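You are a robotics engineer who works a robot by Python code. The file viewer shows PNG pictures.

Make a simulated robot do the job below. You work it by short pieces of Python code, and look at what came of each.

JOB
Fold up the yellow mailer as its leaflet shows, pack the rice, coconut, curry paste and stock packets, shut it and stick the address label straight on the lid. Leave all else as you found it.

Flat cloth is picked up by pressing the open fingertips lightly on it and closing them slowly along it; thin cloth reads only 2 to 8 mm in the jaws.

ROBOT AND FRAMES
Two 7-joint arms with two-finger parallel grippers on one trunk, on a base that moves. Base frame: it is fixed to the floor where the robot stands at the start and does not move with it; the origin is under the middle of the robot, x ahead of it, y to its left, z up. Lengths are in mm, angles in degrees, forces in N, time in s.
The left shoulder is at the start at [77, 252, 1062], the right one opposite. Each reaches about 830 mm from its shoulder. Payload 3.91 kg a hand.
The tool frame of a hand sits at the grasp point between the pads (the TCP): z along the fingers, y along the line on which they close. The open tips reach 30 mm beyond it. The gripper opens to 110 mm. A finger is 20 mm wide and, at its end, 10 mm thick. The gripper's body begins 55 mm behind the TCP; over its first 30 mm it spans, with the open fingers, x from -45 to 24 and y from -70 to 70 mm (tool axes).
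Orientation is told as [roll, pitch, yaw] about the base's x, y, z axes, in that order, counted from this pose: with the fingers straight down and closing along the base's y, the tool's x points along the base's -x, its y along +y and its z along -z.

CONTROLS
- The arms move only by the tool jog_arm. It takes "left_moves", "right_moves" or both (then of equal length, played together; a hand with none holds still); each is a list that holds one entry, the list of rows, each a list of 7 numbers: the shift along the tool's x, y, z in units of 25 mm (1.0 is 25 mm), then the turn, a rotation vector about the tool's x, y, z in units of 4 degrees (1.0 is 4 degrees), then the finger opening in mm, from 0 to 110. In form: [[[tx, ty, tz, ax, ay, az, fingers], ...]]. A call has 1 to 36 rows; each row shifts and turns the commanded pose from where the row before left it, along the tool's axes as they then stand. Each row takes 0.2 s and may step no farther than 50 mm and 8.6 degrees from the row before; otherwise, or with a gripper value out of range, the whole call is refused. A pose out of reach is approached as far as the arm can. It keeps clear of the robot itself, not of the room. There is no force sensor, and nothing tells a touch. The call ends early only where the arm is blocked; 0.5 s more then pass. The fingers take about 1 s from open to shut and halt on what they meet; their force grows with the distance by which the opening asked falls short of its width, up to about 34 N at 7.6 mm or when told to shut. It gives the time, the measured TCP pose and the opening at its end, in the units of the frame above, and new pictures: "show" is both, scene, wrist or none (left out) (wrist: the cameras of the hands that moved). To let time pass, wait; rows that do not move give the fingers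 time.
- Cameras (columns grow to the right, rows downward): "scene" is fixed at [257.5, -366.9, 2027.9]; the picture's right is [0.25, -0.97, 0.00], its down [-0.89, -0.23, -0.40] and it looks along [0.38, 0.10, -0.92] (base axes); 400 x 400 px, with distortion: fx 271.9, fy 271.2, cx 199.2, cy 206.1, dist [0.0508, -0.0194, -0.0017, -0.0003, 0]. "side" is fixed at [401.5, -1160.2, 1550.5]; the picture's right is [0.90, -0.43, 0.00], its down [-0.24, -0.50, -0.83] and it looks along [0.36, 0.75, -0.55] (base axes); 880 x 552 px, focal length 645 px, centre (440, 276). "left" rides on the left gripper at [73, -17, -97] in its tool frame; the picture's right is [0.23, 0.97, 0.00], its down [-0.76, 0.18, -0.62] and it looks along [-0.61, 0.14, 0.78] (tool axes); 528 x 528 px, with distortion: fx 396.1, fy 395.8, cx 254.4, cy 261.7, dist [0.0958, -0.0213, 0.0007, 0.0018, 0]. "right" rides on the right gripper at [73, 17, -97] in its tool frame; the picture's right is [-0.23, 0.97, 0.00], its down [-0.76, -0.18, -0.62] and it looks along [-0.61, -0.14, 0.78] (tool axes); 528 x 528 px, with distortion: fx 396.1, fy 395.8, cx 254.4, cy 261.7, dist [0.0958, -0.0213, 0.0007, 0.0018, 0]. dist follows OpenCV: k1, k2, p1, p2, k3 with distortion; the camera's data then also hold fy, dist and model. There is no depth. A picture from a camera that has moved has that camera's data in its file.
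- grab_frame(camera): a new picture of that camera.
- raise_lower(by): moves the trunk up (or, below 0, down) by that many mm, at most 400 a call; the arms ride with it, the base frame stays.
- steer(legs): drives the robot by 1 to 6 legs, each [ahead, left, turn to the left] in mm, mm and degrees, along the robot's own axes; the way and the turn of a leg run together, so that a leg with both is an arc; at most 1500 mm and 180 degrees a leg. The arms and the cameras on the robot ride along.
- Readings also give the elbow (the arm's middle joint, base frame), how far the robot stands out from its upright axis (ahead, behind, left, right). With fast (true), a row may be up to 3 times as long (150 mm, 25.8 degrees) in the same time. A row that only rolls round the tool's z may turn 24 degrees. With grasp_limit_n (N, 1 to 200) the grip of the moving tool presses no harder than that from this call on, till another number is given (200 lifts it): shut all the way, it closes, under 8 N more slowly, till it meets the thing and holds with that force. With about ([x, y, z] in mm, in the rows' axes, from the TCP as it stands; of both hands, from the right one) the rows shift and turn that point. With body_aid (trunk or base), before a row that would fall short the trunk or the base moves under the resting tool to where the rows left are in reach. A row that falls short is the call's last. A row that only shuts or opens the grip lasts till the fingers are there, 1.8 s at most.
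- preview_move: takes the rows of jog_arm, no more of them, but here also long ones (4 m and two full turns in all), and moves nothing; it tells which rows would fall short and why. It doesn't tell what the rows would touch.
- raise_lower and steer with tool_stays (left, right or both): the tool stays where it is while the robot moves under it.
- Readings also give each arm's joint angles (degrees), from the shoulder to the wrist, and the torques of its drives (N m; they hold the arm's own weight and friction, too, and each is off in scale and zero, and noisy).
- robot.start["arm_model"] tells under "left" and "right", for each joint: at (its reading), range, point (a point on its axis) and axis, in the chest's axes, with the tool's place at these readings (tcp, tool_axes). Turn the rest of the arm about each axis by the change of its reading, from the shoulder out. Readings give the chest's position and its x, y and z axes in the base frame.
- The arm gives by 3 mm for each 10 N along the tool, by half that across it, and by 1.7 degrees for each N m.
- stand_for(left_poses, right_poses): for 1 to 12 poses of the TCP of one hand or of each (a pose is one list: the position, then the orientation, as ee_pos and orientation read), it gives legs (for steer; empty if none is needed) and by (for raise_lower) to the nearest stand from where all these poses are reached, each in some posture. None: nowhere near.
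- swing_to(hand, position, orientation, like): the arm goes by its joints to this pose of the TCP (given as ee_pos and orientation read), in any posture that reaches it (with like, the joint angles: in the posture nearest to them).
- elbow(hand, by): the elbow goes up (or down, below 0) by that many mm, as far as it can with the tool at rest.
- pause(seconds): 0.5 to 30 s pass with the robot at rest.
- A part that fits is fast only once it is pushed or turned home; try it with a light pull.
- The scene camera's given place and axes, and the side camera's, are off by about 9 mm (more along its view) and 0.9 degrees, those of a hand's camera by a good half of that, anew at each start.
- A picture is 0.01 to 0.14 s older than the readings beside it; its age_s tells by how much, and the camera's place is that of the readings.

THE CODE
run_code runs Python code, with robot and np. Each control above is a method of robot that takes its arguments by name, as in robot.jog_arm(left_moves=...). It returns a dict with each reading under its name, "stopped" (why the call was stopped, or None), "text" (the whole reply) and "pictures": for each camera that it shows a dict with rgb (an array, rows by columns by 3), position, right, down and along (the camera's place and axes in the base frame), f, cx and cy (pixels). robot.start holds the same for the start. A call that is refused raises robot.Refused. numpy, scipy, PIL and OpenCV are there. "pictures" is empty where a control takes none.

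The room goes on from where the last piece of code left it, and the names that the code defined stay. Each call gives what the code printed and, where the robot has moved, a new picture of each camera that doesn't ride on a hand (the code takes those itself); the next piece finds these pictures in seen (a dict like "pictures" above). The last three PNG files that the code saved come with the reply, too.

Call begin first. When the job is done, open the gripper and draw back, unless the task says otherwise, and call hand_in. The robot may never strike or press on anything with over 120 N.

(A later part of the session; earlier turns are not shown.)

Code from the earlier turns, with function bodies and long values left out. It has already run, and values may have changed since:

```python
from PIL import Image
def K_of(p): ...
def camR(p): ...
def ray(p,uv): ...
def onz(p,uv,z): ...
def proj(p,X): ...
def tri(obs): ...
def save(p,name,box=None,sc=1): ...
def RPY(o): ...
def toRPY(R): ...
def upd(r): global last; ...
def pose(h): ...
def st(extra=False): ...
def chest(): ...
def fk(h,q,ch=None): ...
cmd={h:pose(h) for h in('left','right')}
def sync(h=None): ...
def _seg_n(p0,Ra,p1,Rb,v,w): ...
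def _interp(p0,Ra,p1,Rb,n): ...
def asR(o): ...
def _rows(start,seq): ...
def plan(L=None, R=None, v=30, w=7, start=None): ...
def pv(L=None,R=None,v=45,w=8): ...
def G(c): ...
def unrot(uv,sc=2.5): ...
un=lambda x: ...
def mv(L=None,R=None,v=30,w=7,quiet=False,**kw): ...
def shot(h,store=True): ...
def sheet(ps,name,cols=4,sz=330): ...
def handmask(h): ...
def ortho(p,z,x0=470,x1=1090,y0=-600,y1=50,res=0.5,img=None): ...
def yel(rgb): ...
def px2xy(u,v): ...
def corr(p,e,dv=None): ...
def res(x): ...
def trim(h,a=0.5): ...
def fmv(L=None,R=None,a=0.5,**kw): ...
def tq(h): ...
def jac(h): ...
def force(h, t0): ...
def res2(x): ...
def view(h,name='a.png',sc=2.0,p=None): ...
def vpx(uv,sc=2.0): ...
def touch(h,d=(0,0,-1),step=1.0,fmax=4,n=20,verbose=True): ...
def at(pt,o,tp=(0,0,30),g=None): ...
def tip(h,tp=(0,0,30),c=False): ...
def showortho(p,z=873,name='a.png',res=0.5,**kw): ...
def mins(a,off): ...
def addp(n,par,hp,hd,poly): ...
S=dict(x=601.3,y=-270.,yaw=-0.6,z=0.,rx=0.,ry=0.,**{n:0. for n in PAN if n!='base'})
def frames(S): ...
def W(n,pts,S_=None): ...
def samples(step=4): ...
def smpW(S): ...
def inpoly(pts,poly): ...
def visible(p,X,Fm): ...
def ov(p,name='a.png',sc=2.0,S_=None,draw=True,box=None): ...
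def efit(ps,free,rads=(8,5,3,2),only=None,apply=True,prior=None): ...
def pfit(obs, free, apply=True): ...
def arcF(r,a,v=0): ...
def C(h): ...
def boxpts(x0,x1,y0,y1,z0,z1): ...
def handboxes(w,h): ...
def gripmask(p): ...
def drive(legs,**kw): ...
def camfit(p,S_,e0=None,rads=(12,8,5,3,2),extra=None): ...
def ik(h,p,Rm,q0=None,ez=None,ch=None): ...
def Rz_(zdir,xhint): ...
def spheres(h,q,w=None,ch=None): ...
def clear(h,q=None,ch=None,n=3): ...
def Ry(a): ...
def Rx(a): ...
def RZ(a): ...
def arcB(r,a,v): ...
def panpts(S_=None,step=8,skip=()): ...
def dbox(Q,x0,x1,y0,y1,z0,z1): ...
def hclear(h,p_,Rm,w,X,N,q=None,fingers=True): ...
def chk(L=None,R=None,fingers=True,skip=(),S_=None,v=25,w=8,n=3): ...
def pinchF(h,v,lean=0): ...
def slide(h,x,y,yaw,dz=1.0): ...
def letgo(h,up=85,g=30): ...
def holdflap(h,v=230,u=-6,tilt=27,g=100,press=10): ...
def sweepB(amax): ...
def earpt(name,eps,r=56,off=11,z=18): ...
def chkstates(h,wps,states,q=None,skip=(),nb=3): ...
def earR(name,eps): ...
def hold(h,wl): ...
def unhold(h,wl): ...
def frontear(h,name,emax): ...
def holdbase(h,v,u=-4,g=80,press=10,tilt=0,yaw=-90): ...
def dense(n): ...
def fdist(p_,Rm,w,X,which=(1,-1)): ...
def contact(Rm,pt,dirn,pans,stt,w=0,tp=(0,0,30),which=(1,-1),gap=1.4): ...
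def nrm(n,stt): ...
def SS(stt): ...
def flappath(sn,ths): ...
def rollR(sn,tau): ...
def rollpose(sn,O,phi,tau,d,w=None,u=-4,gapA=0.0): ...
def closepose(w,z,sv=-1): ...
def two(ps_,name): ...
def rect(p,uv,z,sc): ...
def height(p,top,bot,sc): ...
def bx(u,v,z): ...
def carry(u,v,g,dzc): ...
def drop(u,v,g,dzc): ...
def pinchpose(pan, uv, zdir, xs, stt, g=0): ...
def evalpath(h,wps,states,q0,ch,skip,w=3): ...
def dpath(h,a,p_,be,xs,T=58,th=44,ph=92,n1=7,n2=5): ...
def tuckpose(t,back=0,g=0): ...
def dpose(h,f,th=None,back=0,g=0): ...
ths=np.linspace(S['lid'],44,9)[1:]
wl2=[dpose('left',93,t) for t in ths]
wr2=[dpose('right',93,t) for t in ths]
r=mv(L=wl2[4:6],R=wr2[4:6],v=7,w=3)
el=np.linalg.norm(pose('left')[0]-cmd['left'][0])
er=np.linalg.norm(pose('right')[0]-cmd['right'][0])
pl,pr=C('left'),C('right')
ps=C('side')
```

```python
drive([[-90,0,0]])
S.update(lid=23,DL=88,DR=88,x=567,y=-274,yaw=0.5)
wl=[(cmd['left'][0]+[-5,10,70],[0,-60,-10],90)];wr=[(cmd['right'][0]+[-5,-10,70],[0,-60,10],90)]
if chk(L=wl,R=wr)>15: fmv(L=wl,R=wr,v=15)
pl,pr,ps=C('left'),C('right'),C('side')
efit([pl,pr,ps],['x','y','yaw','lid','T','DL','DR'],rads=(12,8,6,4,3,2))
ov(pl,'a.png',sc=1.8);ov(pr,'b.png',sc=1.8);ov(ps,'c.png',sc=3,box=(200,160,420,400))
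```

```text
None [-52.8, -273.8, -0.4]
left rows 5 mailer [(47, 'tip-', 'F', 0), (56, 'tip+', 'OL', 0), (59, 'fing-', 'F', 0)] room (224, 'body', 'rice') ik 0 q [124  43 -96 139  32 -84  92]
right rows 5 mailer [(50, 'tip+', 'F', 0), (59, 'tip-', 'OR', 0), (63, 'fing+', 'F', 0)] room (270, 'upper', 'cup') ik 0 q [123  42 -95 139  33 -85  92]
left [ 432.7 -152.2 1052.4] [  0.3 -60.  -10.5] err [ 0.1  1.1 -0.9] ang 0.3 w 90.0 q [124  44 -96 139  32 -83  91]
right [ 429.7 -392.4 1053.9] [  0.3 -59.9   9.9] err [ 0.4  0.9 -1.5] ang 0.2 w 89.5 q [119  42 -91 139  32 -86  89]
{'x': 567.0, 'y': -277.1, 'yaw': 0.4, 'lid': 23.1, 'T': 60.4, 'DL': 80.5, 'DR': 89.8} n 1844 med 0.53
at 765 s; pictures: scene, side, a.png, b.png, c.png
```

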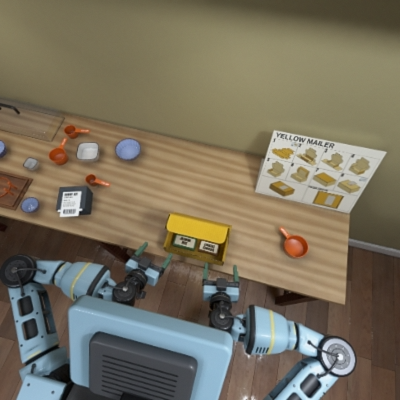

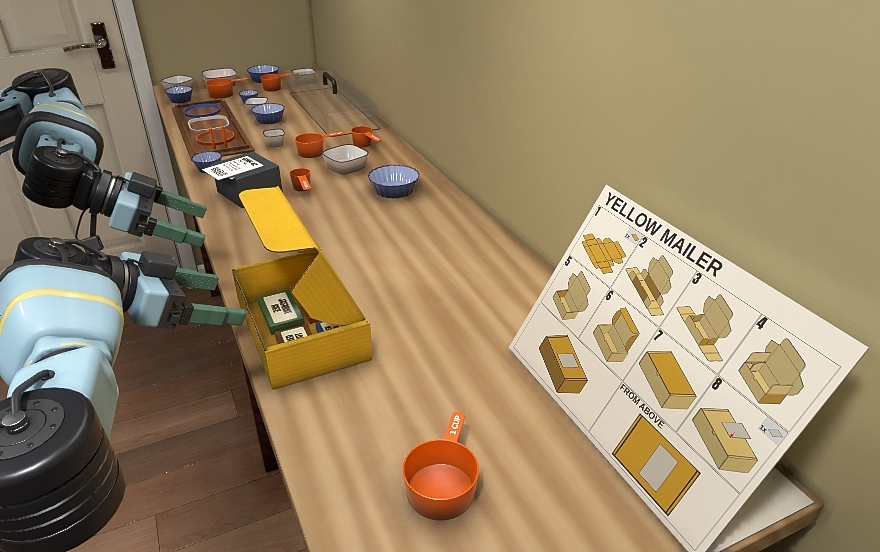

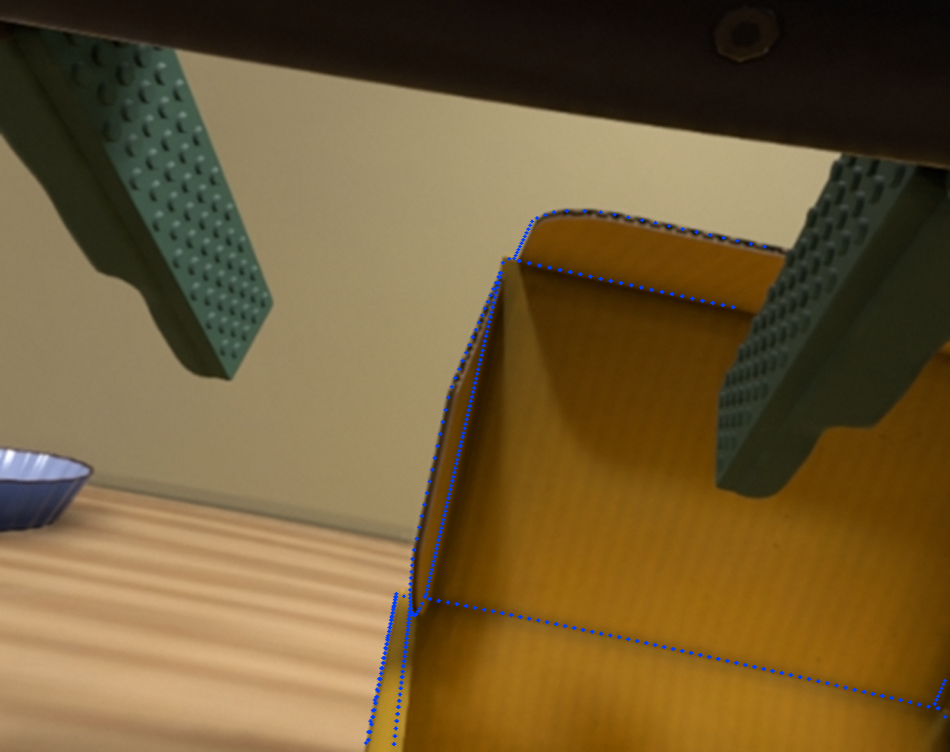

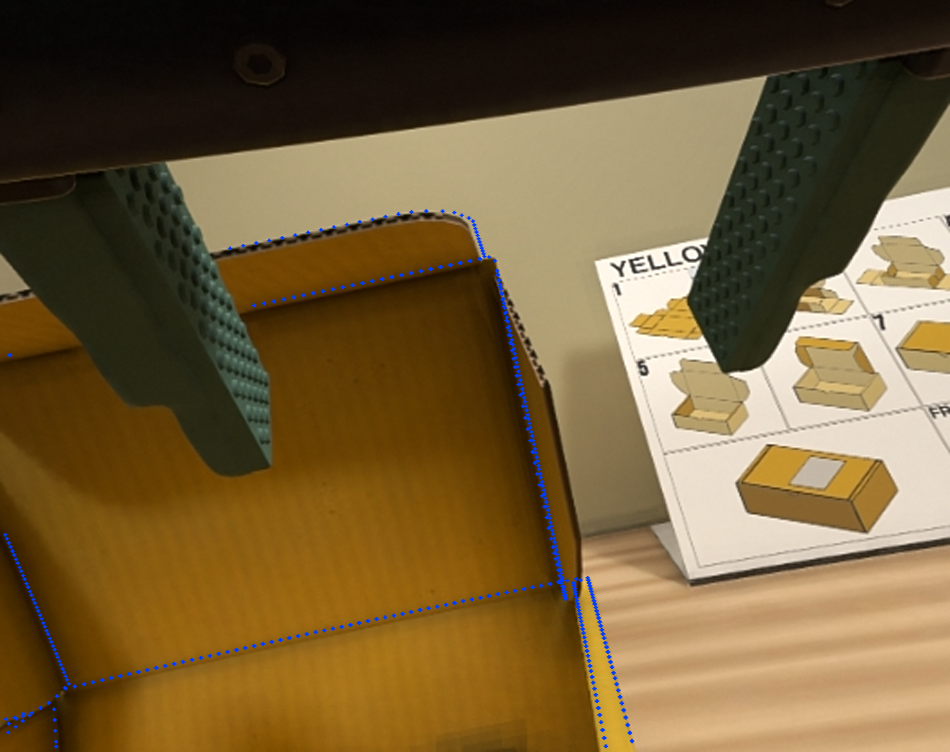

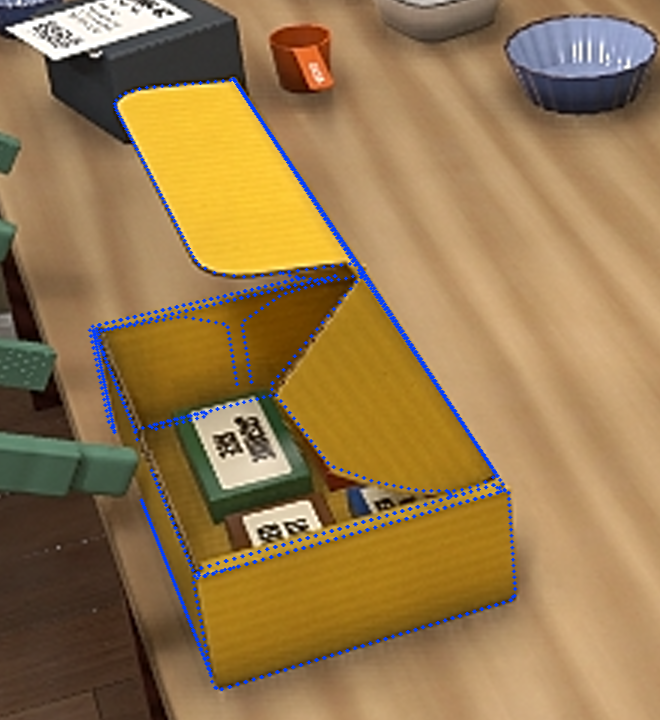

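```python
S.update(y=-275.5,DL=85,DR=85)
WS=50.;VS=10.
def fork(th,tau,pitch=None,d2=40.,w=WS,lift=0,v=None):
    v=VS if v is None else v
    S2=dict(S);S2.update(lid=th,T=tau);Fm=frames(S2)
    P2=Fm['T'][0]@np.array([307+d2,v,-1.4])+Fm['T'][1]
    nl=Fm['lid'][0]@np.array([0,0,-1.]);Pl=Fm['lid'][0]@np.array([300,v,-1.4])+Fm['lid'][1]
    def Rm_(pt): return RZ(S['yaw'])@Ry(pt)@RPY([0,0,-90])
    gap=lambda pt:(P2+Rm_(pt)[:,1]*w-Pl)@nl
    if pitch is None:
        from scipy.optimize import brentq
        pitch=brentq(gap,90-th-90,90-th)
    Rm=Rm_(pitch)
    return at(P2+[0,0,lift],Rm,(0,-w/2,30),w),pitch,gap(pitch)
print(RPY([0,0,-90]),Ry(10)@RPY([0,0,-90]))
for th,tau in((23,60),(30,66),(36,75),(40,88),(44,100),(48,107),(60,107),(70,107)):
    a,pt,g=fork(th,tau);print(th,tau,a[0],round(pt,1),[round(fork(th,tau,p_)[2],1) for p_ in(0,-5,-10)])
```

```text
[[-0.  1.  0.]
 [ 1.  0.  0.]
 [ 0.  0. -1.]] [[-0.   1.  -0.2]
 [ 1.   0.   0. ]
 [ 0.  -0.2 -1. ]]
23 60 [ 579.8 -265.4 1111.6] 21.8 [np.float64(10.6), np.float64(12.2), np.float64(13.3)]
30 66 [ 558.7 -265.6 1099.9] 11.4 [np.float64(5.8), np.float64(7.9), np.float64(9.6)]
36 75 [ 542.4 -265.7 1085.8] 1.3 [np.float64(0.7), np.float64(3.1), np.float64(5.2)]
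40 88 [ 535.6 -265.7 1071.7] -5.9 [np.float64(-3.1), np.float64(-0.5), np.float64(1.9)]
44 100 [ 533.4 -265.7 1057.6] -9.4 [np.float64(-5.2), np.float64(-2.3), np.float64(0.3)]
48 107 [ 531.1 -265.8 1046.5] -11.4 [np.float64(-6.7), np.float64(-3.6), np.float64(-0.8)]
60 107 [ 512.5 -265.9 1020.4] -23.4 [np.float64(-15.2), np.float64(-11.5), np.float64(-8.1)]
70 107 [ 501.4 -266.   996. ] -33.4 [np.float64(-23.1), np.float64(-19.1), np.float64(-15.2)]
at 765 s; pictures: none, as the robot has not moved
```

```python
FP=[(23,60.4,-4),(30,66,-4),(36,75,-4),(40,88,-6.5),(44,100,None),(48,107,None),(54,107,None),(60,107,None),(65,107,None),(70,107,None)]
def backstop(d=0,up=0,v=-10,pt=18,g=100):
    Rm=RZ(S['yaw'])@Ry(pt)@RPY([0,0,180]);P_=bx(79.3+1.4+d,v,912+up)
    return at(P_,Rm,(-10,0,30),g)
print(backstop()[1])
c0,C0=chest()
for dx,dz in((150,0),(190,0),(170,50)):
    ch=(c0+[dx,0,dz],C0)
    wps=[fork(*a)[0] for a in FP];sts=[{'lid':a[0],'T':a[1]} for a in FP]
    q=np.array([125,25,-90,110,100,-95,0.]);o_=[]
    for wp,s_ in zip(wps,sts):
        q,e=ik('left',wp[0],wp[1],q,ch=ch);S2=dict(S);S2.update(s_);X,N=panpts(S2)
        c=hclear('left',wp[0],wp[1],WS,X,N,None,fingers=False)[0];o_.append((round(e),round(c[0]),c[1],str(c[2]),q.round()))
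    print(dx,dz);[print('  ',o_[i]) for i in(0,3,5,9)]
    b=backstop();q,e=ik('right',b[0],b[1],[115,35,-90,90,100,-95,-90],ch=ch);X,N=panpts()
    print('  R',q.round(),round(e),[(round(a),b_,str(c)) for a,b_,c in hclear('right',b[0],b[1],100,X,N,None,fingers=False)[:2]],clear('right',q,ch=ch,n=2),fk('right',q,ch)[2][[3,5]])
    sp=spheres('right',q,ch=ch);print('  to lid',min((round(np.linalg.norm(X-c,axis=1).min()-r_),nm) for c,r_,nm in sp))
    for i in(0,3):
        spl=spheres('left',o_[i][4],ch=ch);print('  hands',min((round(np.linalg.norm(a[0]-b_[0])-a[1]-b_[1]),a[2],b_[2]) for a in sp for b_ in spl))
```

```text
[[ 1.   0.  -0.3]
 [ 0.  -1.  -0. ]
 [-0.3  0.  -1. ]]
150 0
   (0, 81, 'body', 'T', array([ 134.,   13.,  -83.,   90.,  104., -100.,  -11.]))
   (0, 65, 'body', 'lid', array([131.,  16., -86., 103.,  99., -95.,  -2.]))
   (0, 54, 'body', 'lid', array([130.,  17., -88., 108.,  93., -92.,   2.]))
   (0, 54, 'body', 'lid', array([129.,  13., -98., 127.,  67., -92.,  25.]))
  R [ 114.   -3.  -89.   42.  100. -101. -134.] 0 [(18, 'body', 'lid'), (52, 'wrist', 'lid')] [(112, 'body', 'table'), (112, 'body', 'table')] [[ 487.1 -480.5 1127. ]
 [ 725.3 -284.3 1118.2]]
  to lid (-22, 'fore0.4')
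  hands (7, 'fore0.6', 'body')
  hands (-6, 'fore0.6', 'body')
190 0
   (0, 81, 'body', 'T', array([ 135.,   15.,  -82.,   98.,  106., -100.,   -4.]))
   (0, 65, 'body', 'lid', array([132.,  16., -85., 110., 101., -94.,   5.]))
   (0, 54, 'body', 'lid', array([131.,  17., -88., 115.,  94., -92.,  10.]))
   (0, 54, 'body', 'lid', array([131.,  11., -98., 132.,  69., -94.,  33.]))
  R [ 113.    4.  -89.   61.  102.  -99. -123.] 0 [(18, 'body', 'lid'), (52, 'wrist', 'lid')] [(112, 'body', 'table'), (112, 'body', 'table')] [[ 530.2 -523.5 1123.3]
 [ 725.3 -284.3 1118.2]]
  to lid (-4, 'fore0.4')
  hands (26, 'fore0.6', 'body')
  hands (14, 'fore0.6', 'body')
170 50
   (0, 81, 'body', 'T', array([130.,  15., -85.,  98., 101., -96.,  -6.]))
   (0, 65, 'body', 'lid', array([127.,  17., -89., 109.,  94., -91.,   3.]))
   (0, 54, 'body', 'lid', array([126.,  17., -92., 114.,  87., -88.,   8.]))
   (0, 54, 'body', 'lid', array([ 124.,   11., -104.,  129.,   59.,  -93.,   31.]))
  R [ 109.    0.  -91.   51.   99.  -96. -130.] 0 [(18, 'body', 'lid'), (52, 'wrist', 'lid')] [(112, 'body', 'table'), (112, 'body', 'table')] [[ 506.9 -500.2 1149.6]
 [ 725.3 -284.3 1118.2]]
  to lid (-5, 'fore0.4')
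  hands (9, 'fore0.6', 'body')
  hands (3, 'fore0.6', 'body')
at 765 s; pictures: none, as the robot has not moved
```

```python
VS=-15.
def backstop(d=0,up=0,v=-60,pt=18,ro=25,g=90):
    Rm=RZ(S['yaw'])@Ry(pt)@Rx(ro)@RPY([0,0,180]);P_=bx(79.3+1.4+d,v,910+up)
    return at(P_,Rm,(-10,0,30),g)
print(backstop()[1])
for dx,dz in((160,0),(180,0)):
    ch=(c0+[dx,0,dz],C0)
    wps=[fork(*a)[0] for a in FP];sts=[{'lid':a[0],'T':a[1]} for a in FP]
    q=np.array([125,25,-90,110,100,-95,0.]);o_=[]
    for wp,s_ in zip(wps,sts):
        q,e=ik('left',wp[0],wp[1],q,ch=ch);o_.append((round(e),q.round()))
    print(dx,dz,[o_[i] for i in(0,9)])
    b=backstop();q,e=ik('right',b[0],b[1],[115,35,-90,90,100,-95,-90],ch=ch);X,N=panpts()
    print('  R',q.round(),round(e),[(round(a),b_,str(c)) for a,b_,c in hclear('right',b[0],b[1],90,X,N,None)[:7]],clear('right',q,ch=ch,n=2),fk('right',q,ch)[2][[3,5]])
    print('  tips',[b[0]+b[1]@[-10,s_*50,30] for s_ in(1,-1)])
    sp=spheres('right',q,ch=ch);print('  to lid',min((round(np.linalg.norm(X-c,axis=1).min()-r_),nm) for c,r_,nm in sp))
    for i in(0,3):
        spl=spheres('left',o_[i][1],ch=ch);print('  hands',min((round(np.linalg.norm(a[0]-b_[0])-a[1]-b_[1]),a[2],b_[2]) for a in sp for b_ in spl))
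```

```text
[[ 1.  -0.1 -0.3]
 [ 0.  -0.9  0.4]
 [-0.3 -0.4 -0.9]]
160 0 [(0, array([ 135.,   10.,  -83.,   88.,  104., -100.,   -9.])), (0, array([131.,   8., -99., 124.,  68., -92.,  28.]))]
  R [ 105.   22.  -79.   68.  108.  -87. -132.] 0 [(-2, 'tip+', 'B'), (0, 'fing+', 'OR'), (7, 'body', 'lid'), (8, 'tip-', 'B'), (9, 'fing2+', 'OR'), (13, 'fing-', 'B'), (30, 'fing2-', 'lid')] [(74, 'body', 'table'), (96, 'body', 'table')] [[ 481.9 -623.6 1087.8]
 [ 719.9 -427.3 1096.6]]
  tips [array([ 641.9, -380.3,  889.9]), array([ 654.3, -289.5,  930.1])]
  to lid (32, 'body')
  hands (101, 'fore1.0', 'body')
  hands (100, 'fore0.8', 'body')
180 0 [(0, array([135.,  10., -82.,  93., 105., -99.,  -5.])), (0, array([131.,   7., -98., 127.,  69., -93.,  31.]))]
  R [ 105.   25.  -79.   75.  108.  -85. -128.] 0 [(-2, 'tip+', 'B'), (0, 'fing+', 'OR'), (7, 'body', 'lid'), (8, 'tip-', 'B'), (9, 'fing2+', 'OR'), (13, 'fing-', 'B'), (30, 'fing2-', 'lid')] [(74, 'body', 'table'), (96, 'body', 'table')] [[ 496.1 -639.6 1085.3]
 [ 719.9 -427.3 1096.6]]
  tips [array([ 641.9, -380.3,  889.9]), array([ 654.3, -289.5,  930.1])]
  to lid (32, 'body')
  hands (99, 'fore1.0', 'body')
  hands (103, 'fore1.0', 'body')
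at 765 s; pictures: none, as the robot has not moved
```

```python
def backstop(d=0,up=0,v=-55,pt=22,ro=25,g=90):
    Rm=RZ(S['yaw'])@Rx(ro)@Ry(pt)@RPY([0,0,180]);P_=bx(79.3+1.4+d,v,910+up)
    return at(P_,Rm,(-10,0,30),g)
ch=(c0+[175,0,0],C0);b=backstop();q,e=ik('right',b[0],b[1],[115,35,-90,90,100,-95,-90],ch=ch);X,N=panpts()
print('  R',q.round(),round(e),[(round(a),b_,str(c)) for a,b_,c in hclear('right',b[0],b[1],90,X,N,None)[:7]],clear('right',q,ch=ch,n=2))
print('  tips',[b[0]+b[1]@[-10,s_*50,30] for s_ in(1,-1)])
wl=[([430,-110,1130],[0,-30,-45],WS),([420,-90,1160],[0,-5,-90],WS)]
wr=[([430,-450,1100],[0,-35,40],90),([450,-540,1100],[0,-20,90],90)]
if chk(L=wl,R=wr)>30:
    fmv(L=wl,R=wr)
    drive([[175,0,0]]);st()
```

```text
R [ 105.   19.  -78.   65.  110.  -92. -140.] 0 [(2, 'tip+', 'B'), (3, 'tip-', 'B'), (9, 'fing+', 'B'), (9, 'fing-', 'B'), (17, 'body', 'lid'), (19, 'fing2+', 'OR'), (29, 'fing2-', 'lid')] [(70, 'body', 'table'), (90, 'cam', 'table')]
  tips [array([ 648.4, -375.2,  888.9]), array([ 647.7, -284.6,  931.1])]
left rows 13 mailer [(74, 'tip-', 'T', 0), (77, 'tip+', 'T', 2), (78, 'tip+', 'DL', 0)] room (259, 'body', 'rice') ik 0 q [ 138   41  -84   98  113 -103  -27]
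right rows 13 mailer [(82, 'tip+', 'T', 0), (84, 'tip-', 'DR', 0), (92, 'fing+', 'T', 0)] room (251, 'body', 'cup') ik 0 q [126  55 -79  97 112 -93 -44]
left [ 420.1  -88.7 1159.7] [  0.   -5.2 -90.1] err [ 0.1  1.3 -0.3] ang 0.2 w 50.0 q [ 138   41  -86   99  113 -101  -28]
right [ 452.  -539.1 1099.6] [  0.3 -20.1  90. ] err [ 2.   0.9 -0.4] ang 0.3 w 89.5 q [124  55 -79  97 112 -93 -44]
None [121.2, -274.6, -0.5]
left [594.9, -90.1, 1161.3] [0.1, -5.2, -90.1] w 50.0 elb [430.9, 168.8, 1254.5]
right [624.0, -540.2, 1100.8] [0.2, -20.0, 89.9] w 89.5 elb [389.5, -784.4, 1189.3]
t 771.0 stopped None
at 771 s; pictures: scene, side
```

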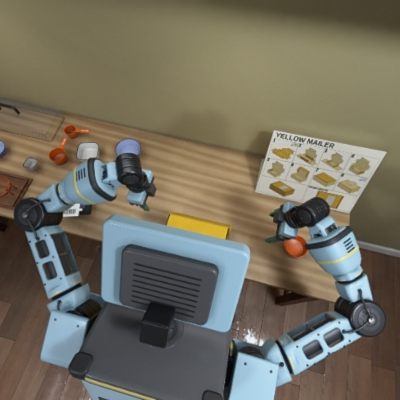

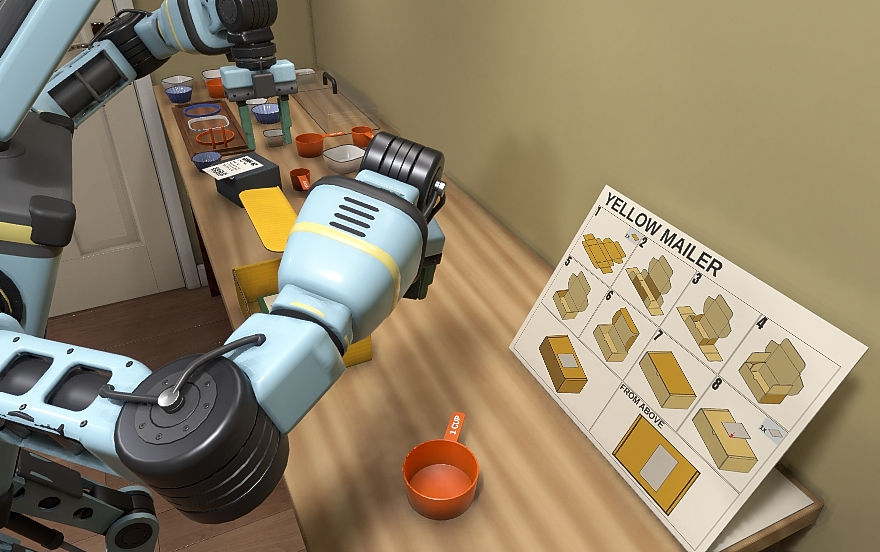

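```python
b0=backstop(22,110)
wr=[([665,-450,1080],[0,0,135],90),b0,backstop(14,0)]
a=chk(R=wr);pv(R=wr)
if a>8:
    fmv(R=wr[:2],v=22);pr0=C('right');fmv(R=wr[2],v=15)
    pr=C('right');pl=C('left')
    efit([pr0,pr,pl],['x','y','yaw','lid','T','DL','DR'],rads=(6,4,3,2),apply=False)
    ov(pr0,'a.png',sc=1.5);ov(pr,'b.png',sc=1.5);ov(pl,'c.png',sc=1.5)
```

```text
right rows 20 mailer [(15, 'tip+', 'B', 19), (16, 'tip-', 'B', 19), (22, 'tip+', 'lid', 16)] room (70, 'body', 'table') ik 0 q [ 104   16  -78   58  109  -93 -143]
every row is in reach
right [ 691.7 -339.6 1043.2] [ -26.9  -19.7 -169.9] err [1.  0.2 1.4] ang 0.3 w 89.5 q [ 115   14  -73   55  113 -103 -138]
right [ 683.  -340.4  929.2] [ -26.8  -19.7 -170. ] err [ 0.3 -0.6 -2.6] ang 0.2 w 89.5 q [ 105   16  -76   60  108  -94 -142]
{'x': 568.7, 'y': -276.2, 'yaw': -0.2, 'lid': 24.0, 'T': 48.8, 'DL': 80.8, 'DR': 79.9} n 1087 med 0.63
at 777 s; pictures: scene, side, a.png, b.png, c.png
```

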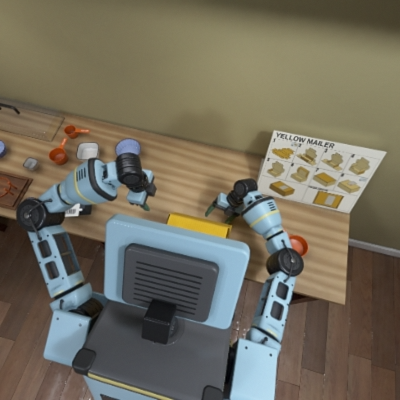

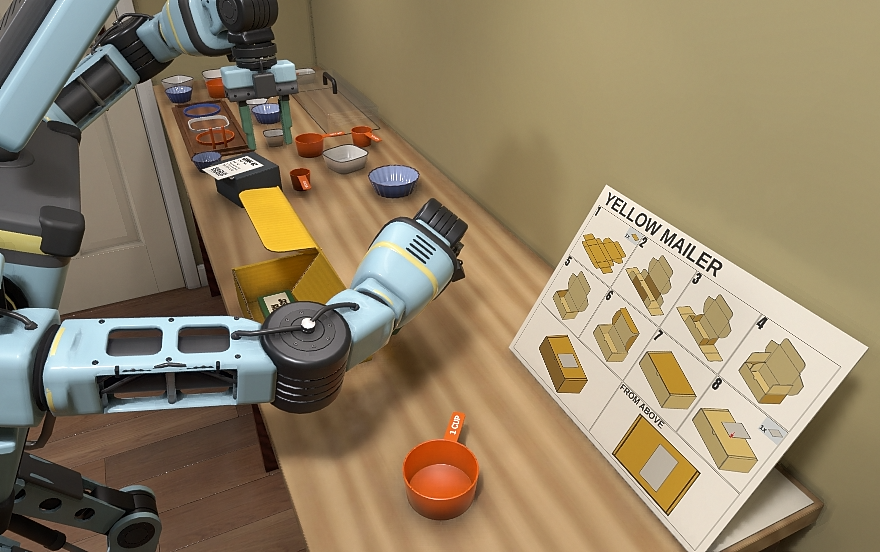

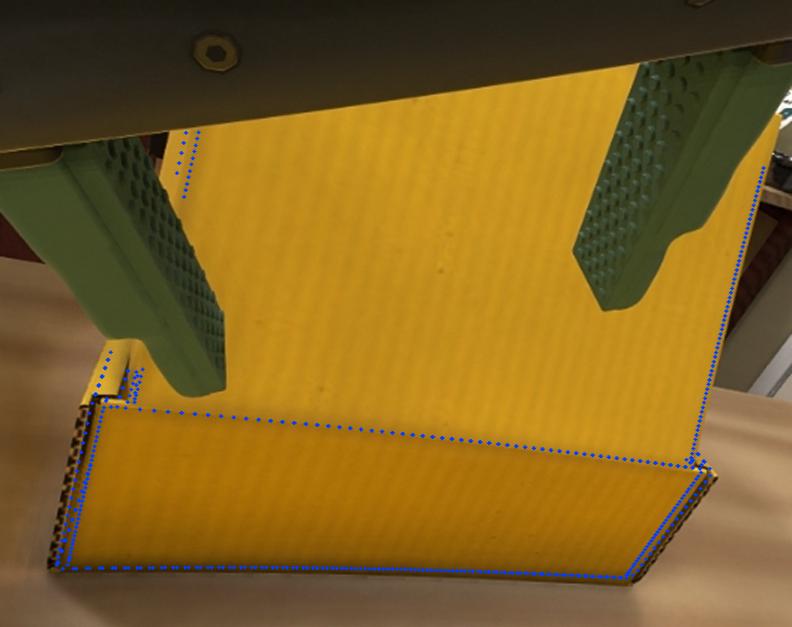

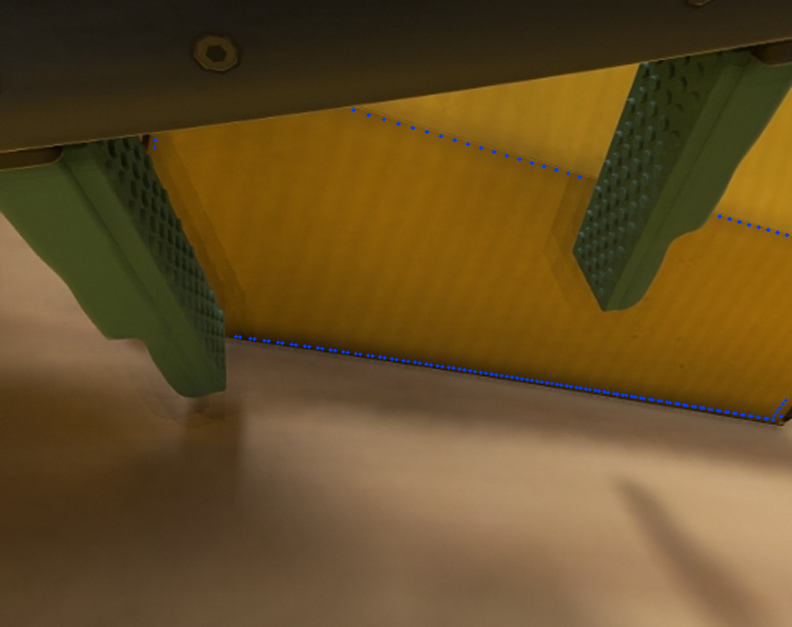

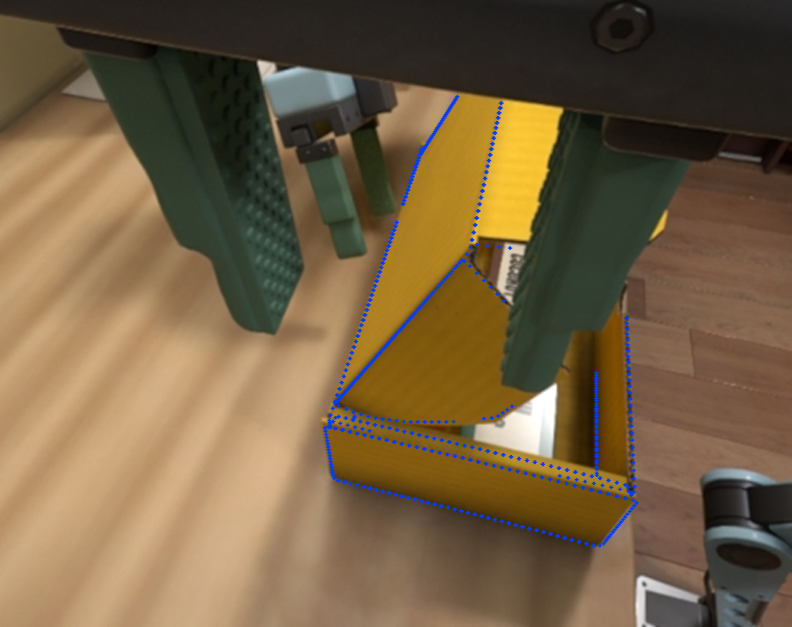

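```python
S.update(x=567.2,y=-275.5,yaw=0.1,lid=23.3)
fmv(R=backstop(1,0),v=5)
FP[0]=(23.3,60.4,-4)
f0=fork(*FP[0],lift=45)[0];f1=fork(*FP[0],lift=5)[0]
a=chk(L=[f0,f1])
fmv(L=f0,v=22);fmv(L=f1,v=12)
pl=C('left');ps=C('side')
efit([pl,ps],['lid','T'],rads=(4,3,2),apply=False)
ov(pl,'a.png',sc=1.8);ov(ps,'c.png',sc=3,box=(200,160,420,400))
pv(L=[fork(*a)[0] for a in FP])
```

```text
right [ 669.1 -340.1  930.5] [ -26.8  -19.9 -170. ] err [-0.4  0.4 -1.3] ang 0.2 w 89.5 q [ 104   18  -75   65  108  -94 -139]
left rows 11 mailer [(5, 'tip-', 'T', 10), (17, 'tip+', 'lid', 10), (24, 'fing-', 'T', 10)] room (274, 'upper', 'disp') ik 0 q [141  11 -88  91 110 -95  -8]
left [ 567.3 -291.6 1167.7] [  3.9   0.  -90. ] err [-0.5 -1.1 -1.2] ang 0.1 w 50.0 q [144  10 -86  87 113 -99 -10]
left [ 568.  -289.5 1127.7] [  3.8  -0.1 -90.1] err [ 0.2  1.  -1.2] ang 0.3 w 50.0 q [141  11 -88  91 110 -95  -8]
{'lid': 23.5, 'T': 59.2} n 720 med 0.50
every row is in reach
at 781 s; pictures: scene, side, a.png, c.png
```

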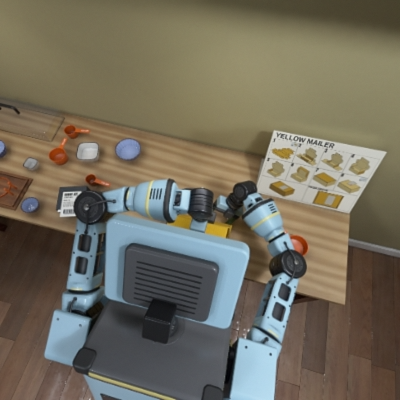

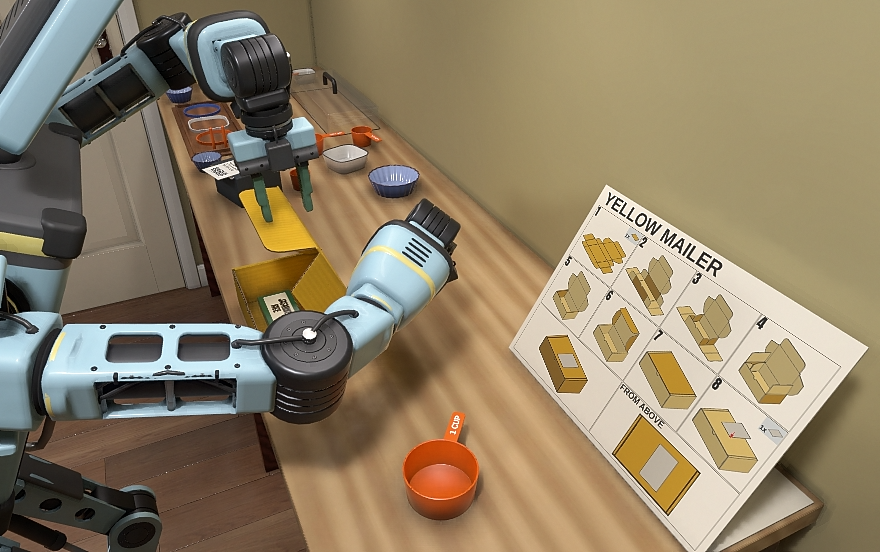

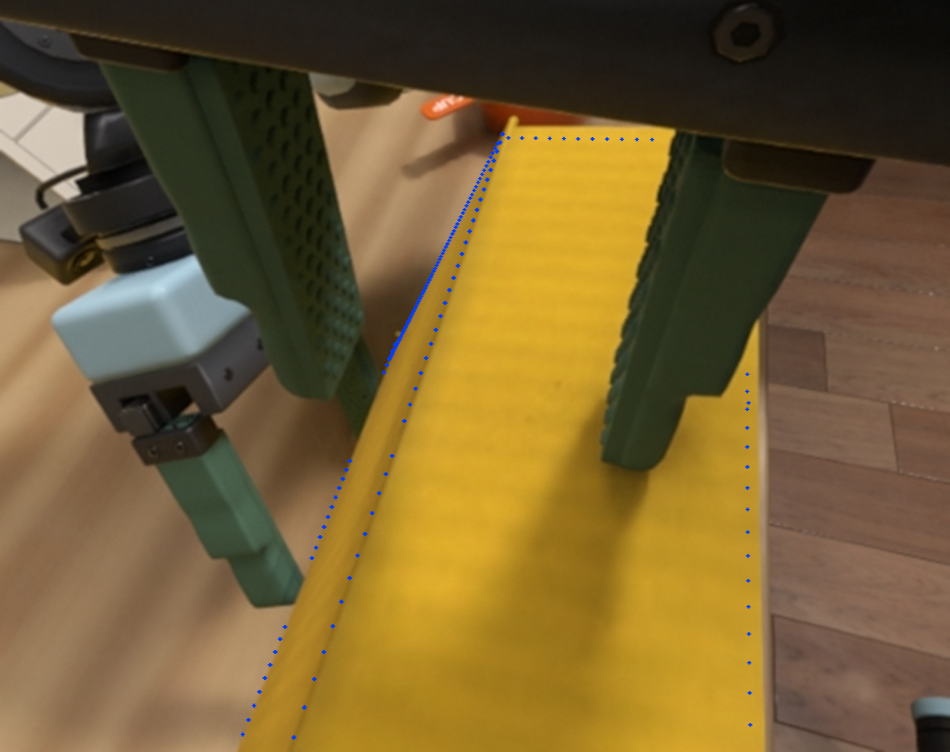

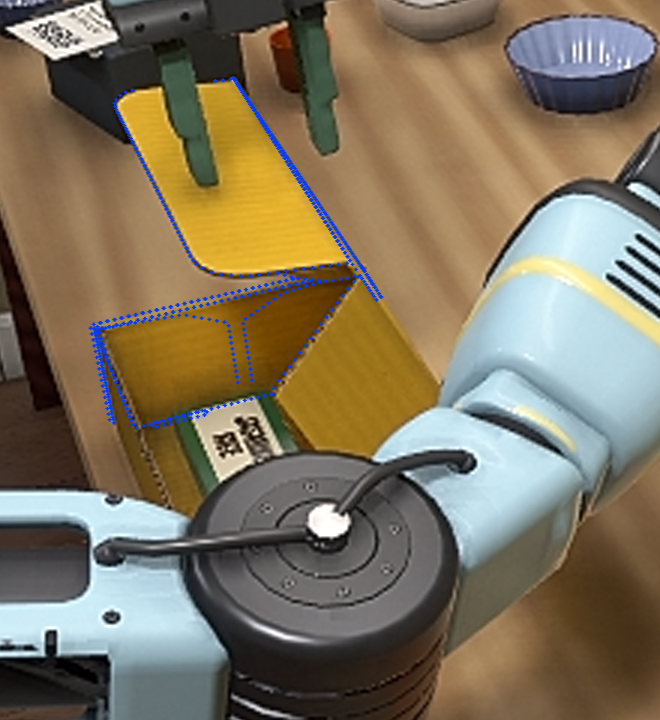

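```python
def look(th,tau,n,fit=True):
    S.update(lid=th,T=tau)
    pl=C('left');ps=C('side')
    if fit: efit([pl,ps],['lid','T'],rads=(10,6,4,3,2),only=['lid','T','DR'],apply=False)
    two_=Image.new('RGB',(792+660,720));two_.paste(ov(pl,None,sc=1.5),(0,0));two_.paste(ov(ps,None,sc=3,box=(200,160,420,400)),(792,0));two_.save(n)
    return pl,ps
mv(L=[fork(*a)[0] for a in FP[:3]],v=6,w=2)
pl,ps=look(36,75,'a.png')
```

```text
left [ 539.9 -290.7 1088.1] [  4.   -0.2 -89.7] err [-0.1 -0.2  0.1] ang 0.3 w 50.6 q [138  12 -89 101 108 -91  -1]
{'lid': 34.8, 'T': 74.7} n 288 med 0.50
at 784 s; pictures: scene, side, a.png
```

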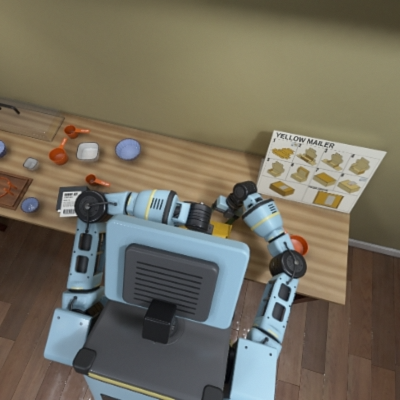

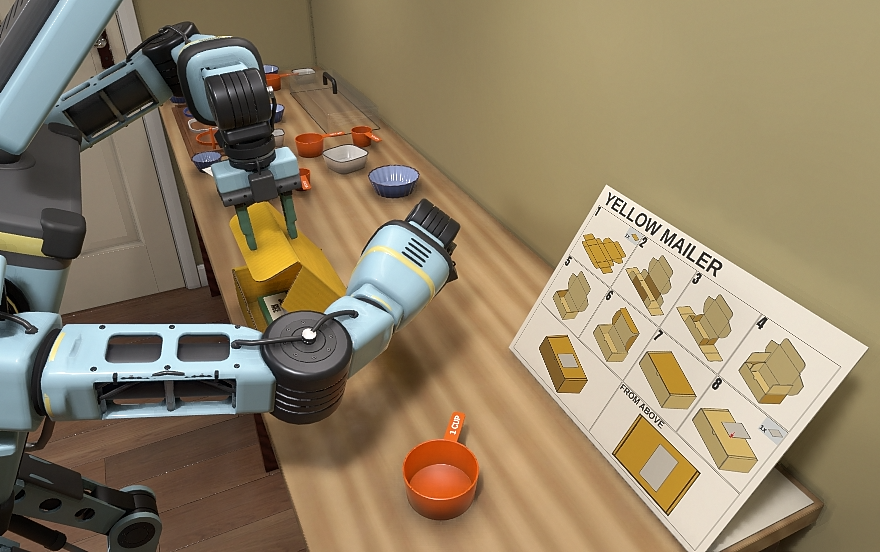

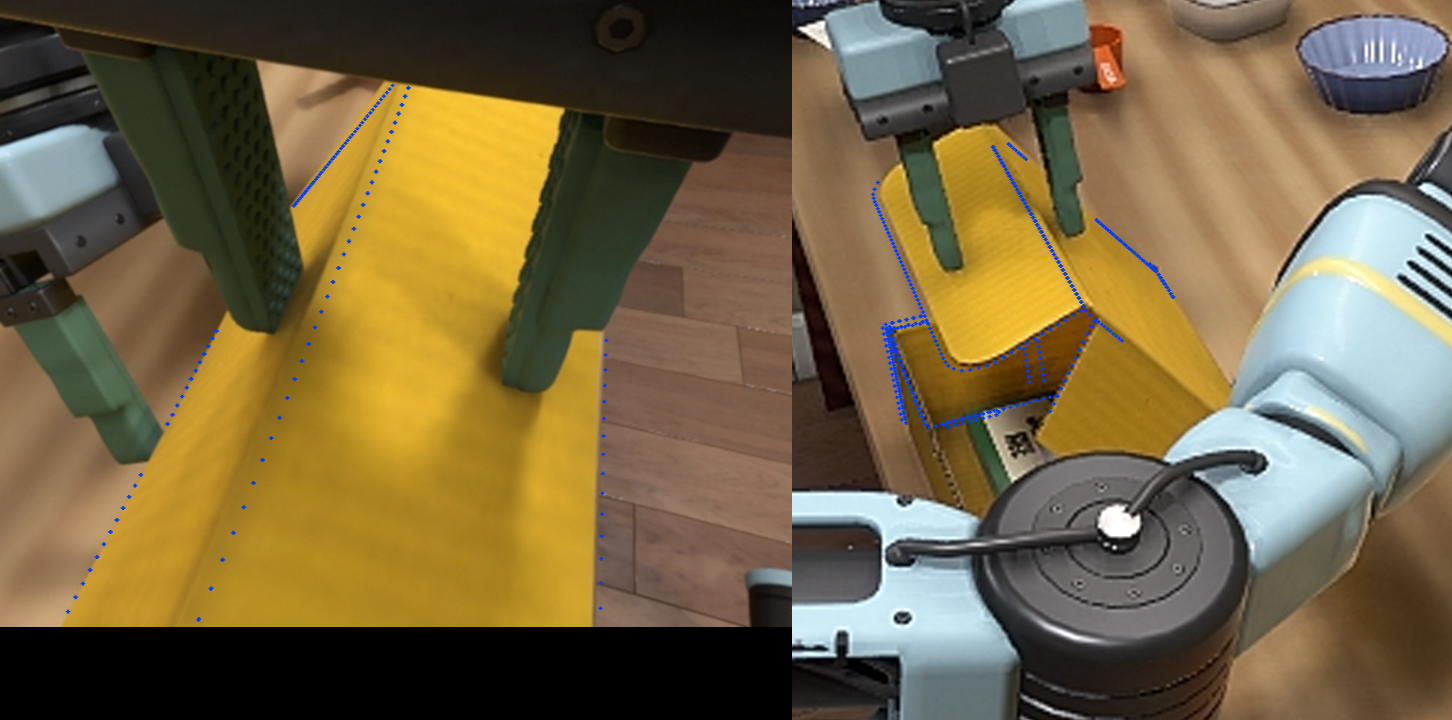

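```python
S.update(DL=88,DR=88)
mv(L=[fork(*a)[0] for a in FP[3:5]],v=5,w=2)
pl,ps=look(44,100,'a.png')
mv(L=[fork(*a)[0] for a in FP[5:6]],v=5,w=2)
pl,ps=look(48,107,'b.png')
```

```text
left [ 531.8 -292.  1058.4] [  9.1  -0.1 -89.9] err [-1.9 -1.4  0.8] ang 0.3 w 50.8 q [138  12 -93 107 101 -87   4]
{'lid': 44.3, 'T': 103.4} n 167 med 0.50
left [ 530.1 -291.3 1047.9] [ 11.4  -0.1 -90. ] err [-1.3 -0.7  1.4] ang 0.1 w 51.2 q [138  12 -94 110  98 -85   7]
{'lid': 47.9, 'T': 107.6} n 188 med 0.40
at 787 s; pictures: scene, side, a.png, b.png
```

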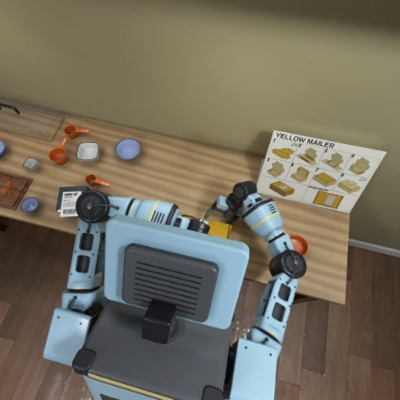

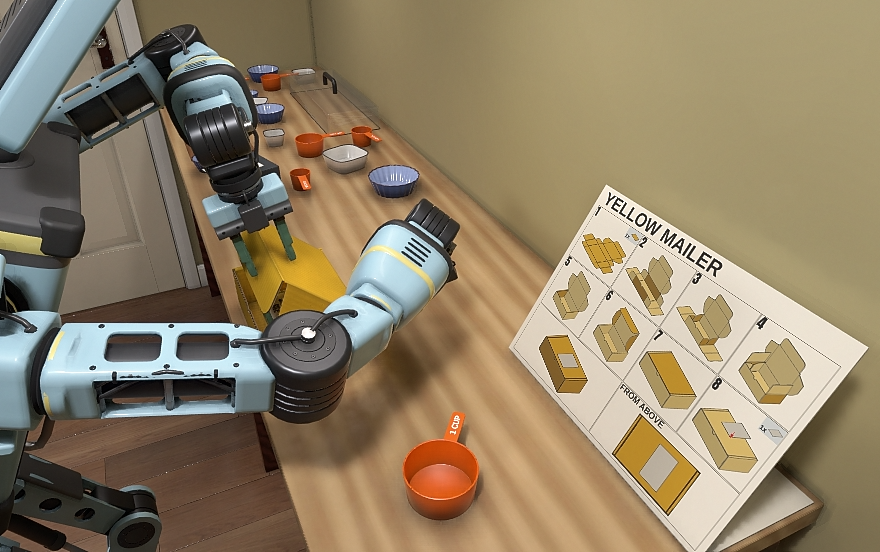

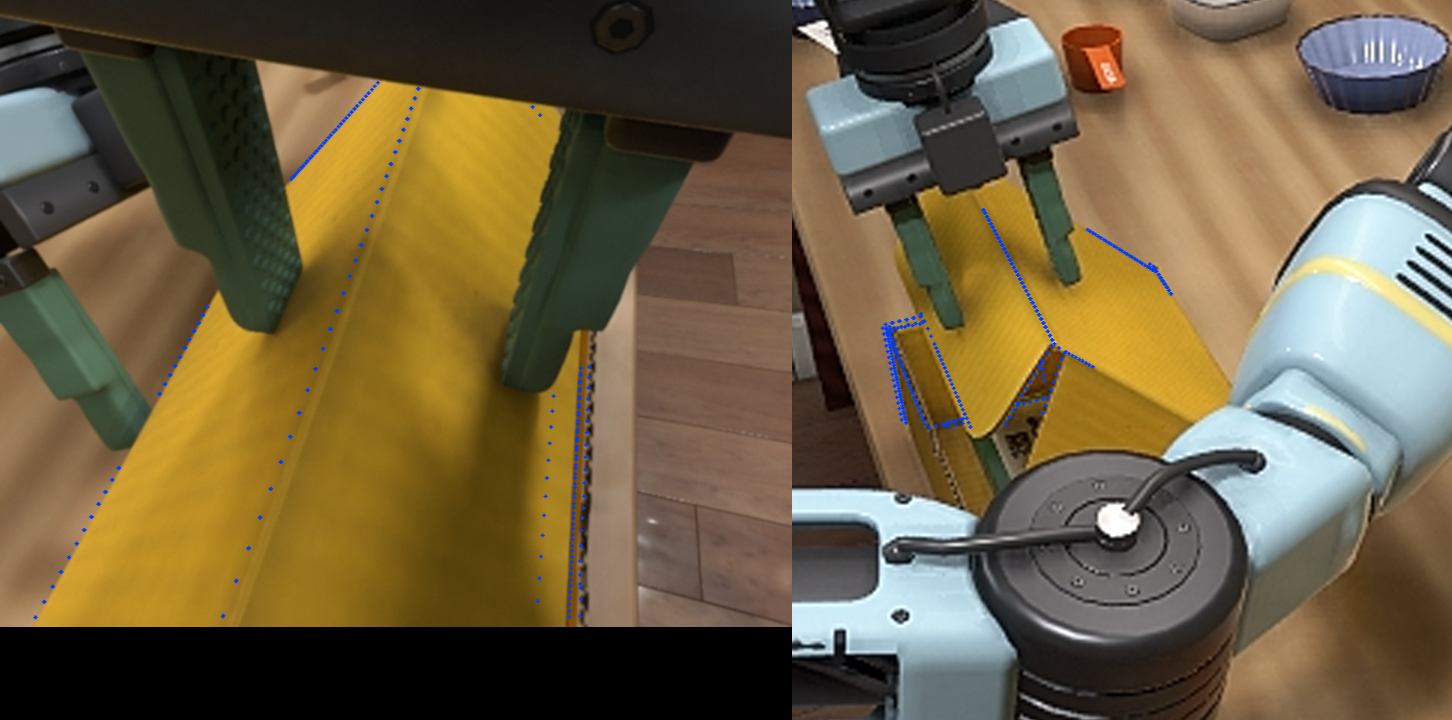

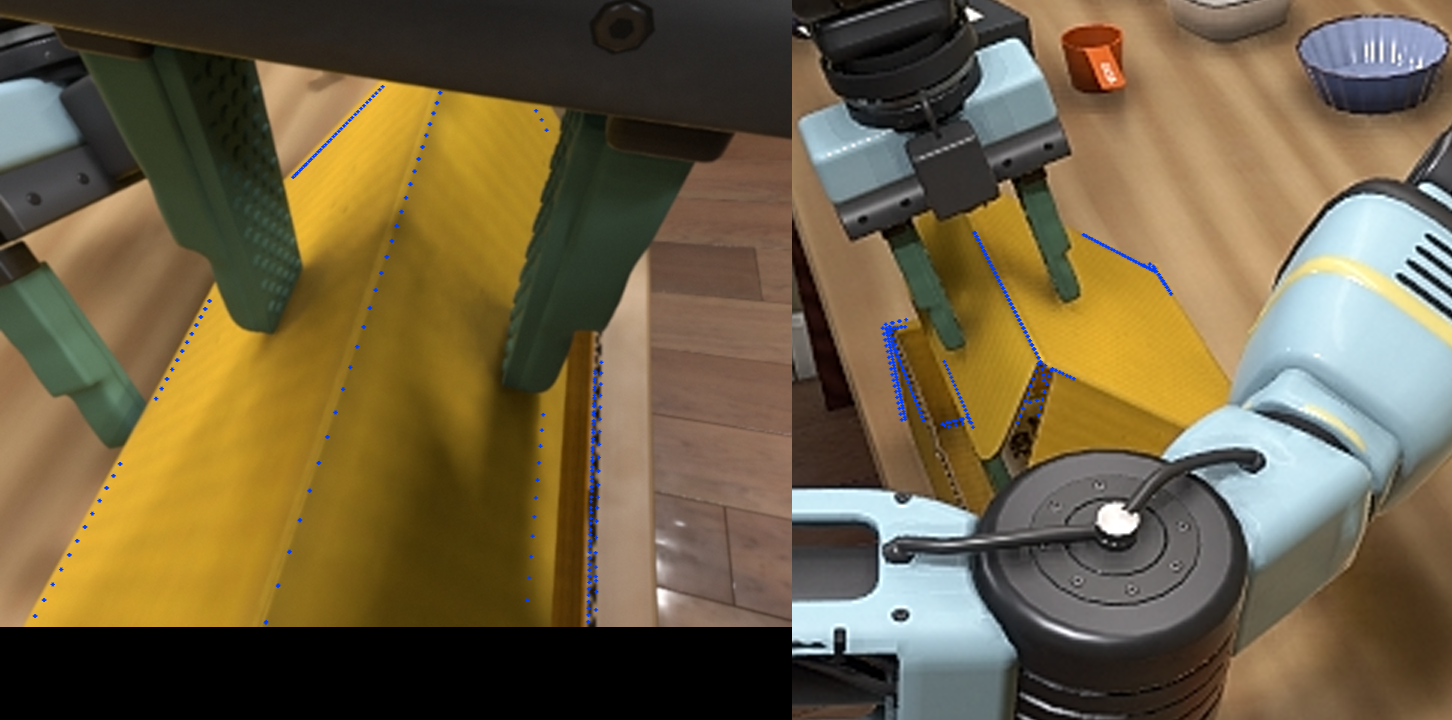

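```python
mv(L=[fork(t,107)[0] for t in(51,54,57,60,62)],v=5,w=2)
pl,ps=look(62,107,'a.png')
ov(pl,'b.png',sc=4,draw=False,box=(270,170,470,418))
```

```text
left [ 508.9 -291.3 1015.7] [ 25.4   0.  -89.9] err [-1.3 -0.7  0. ] ang 0.0 w 50.8 q [ 140   10 -100  122   83  -83   23]
{'lid': 61.6, 'T': 103.4} n 162 med 0.17
at 789 s; pictures: scene, side, a.png, b.png
```

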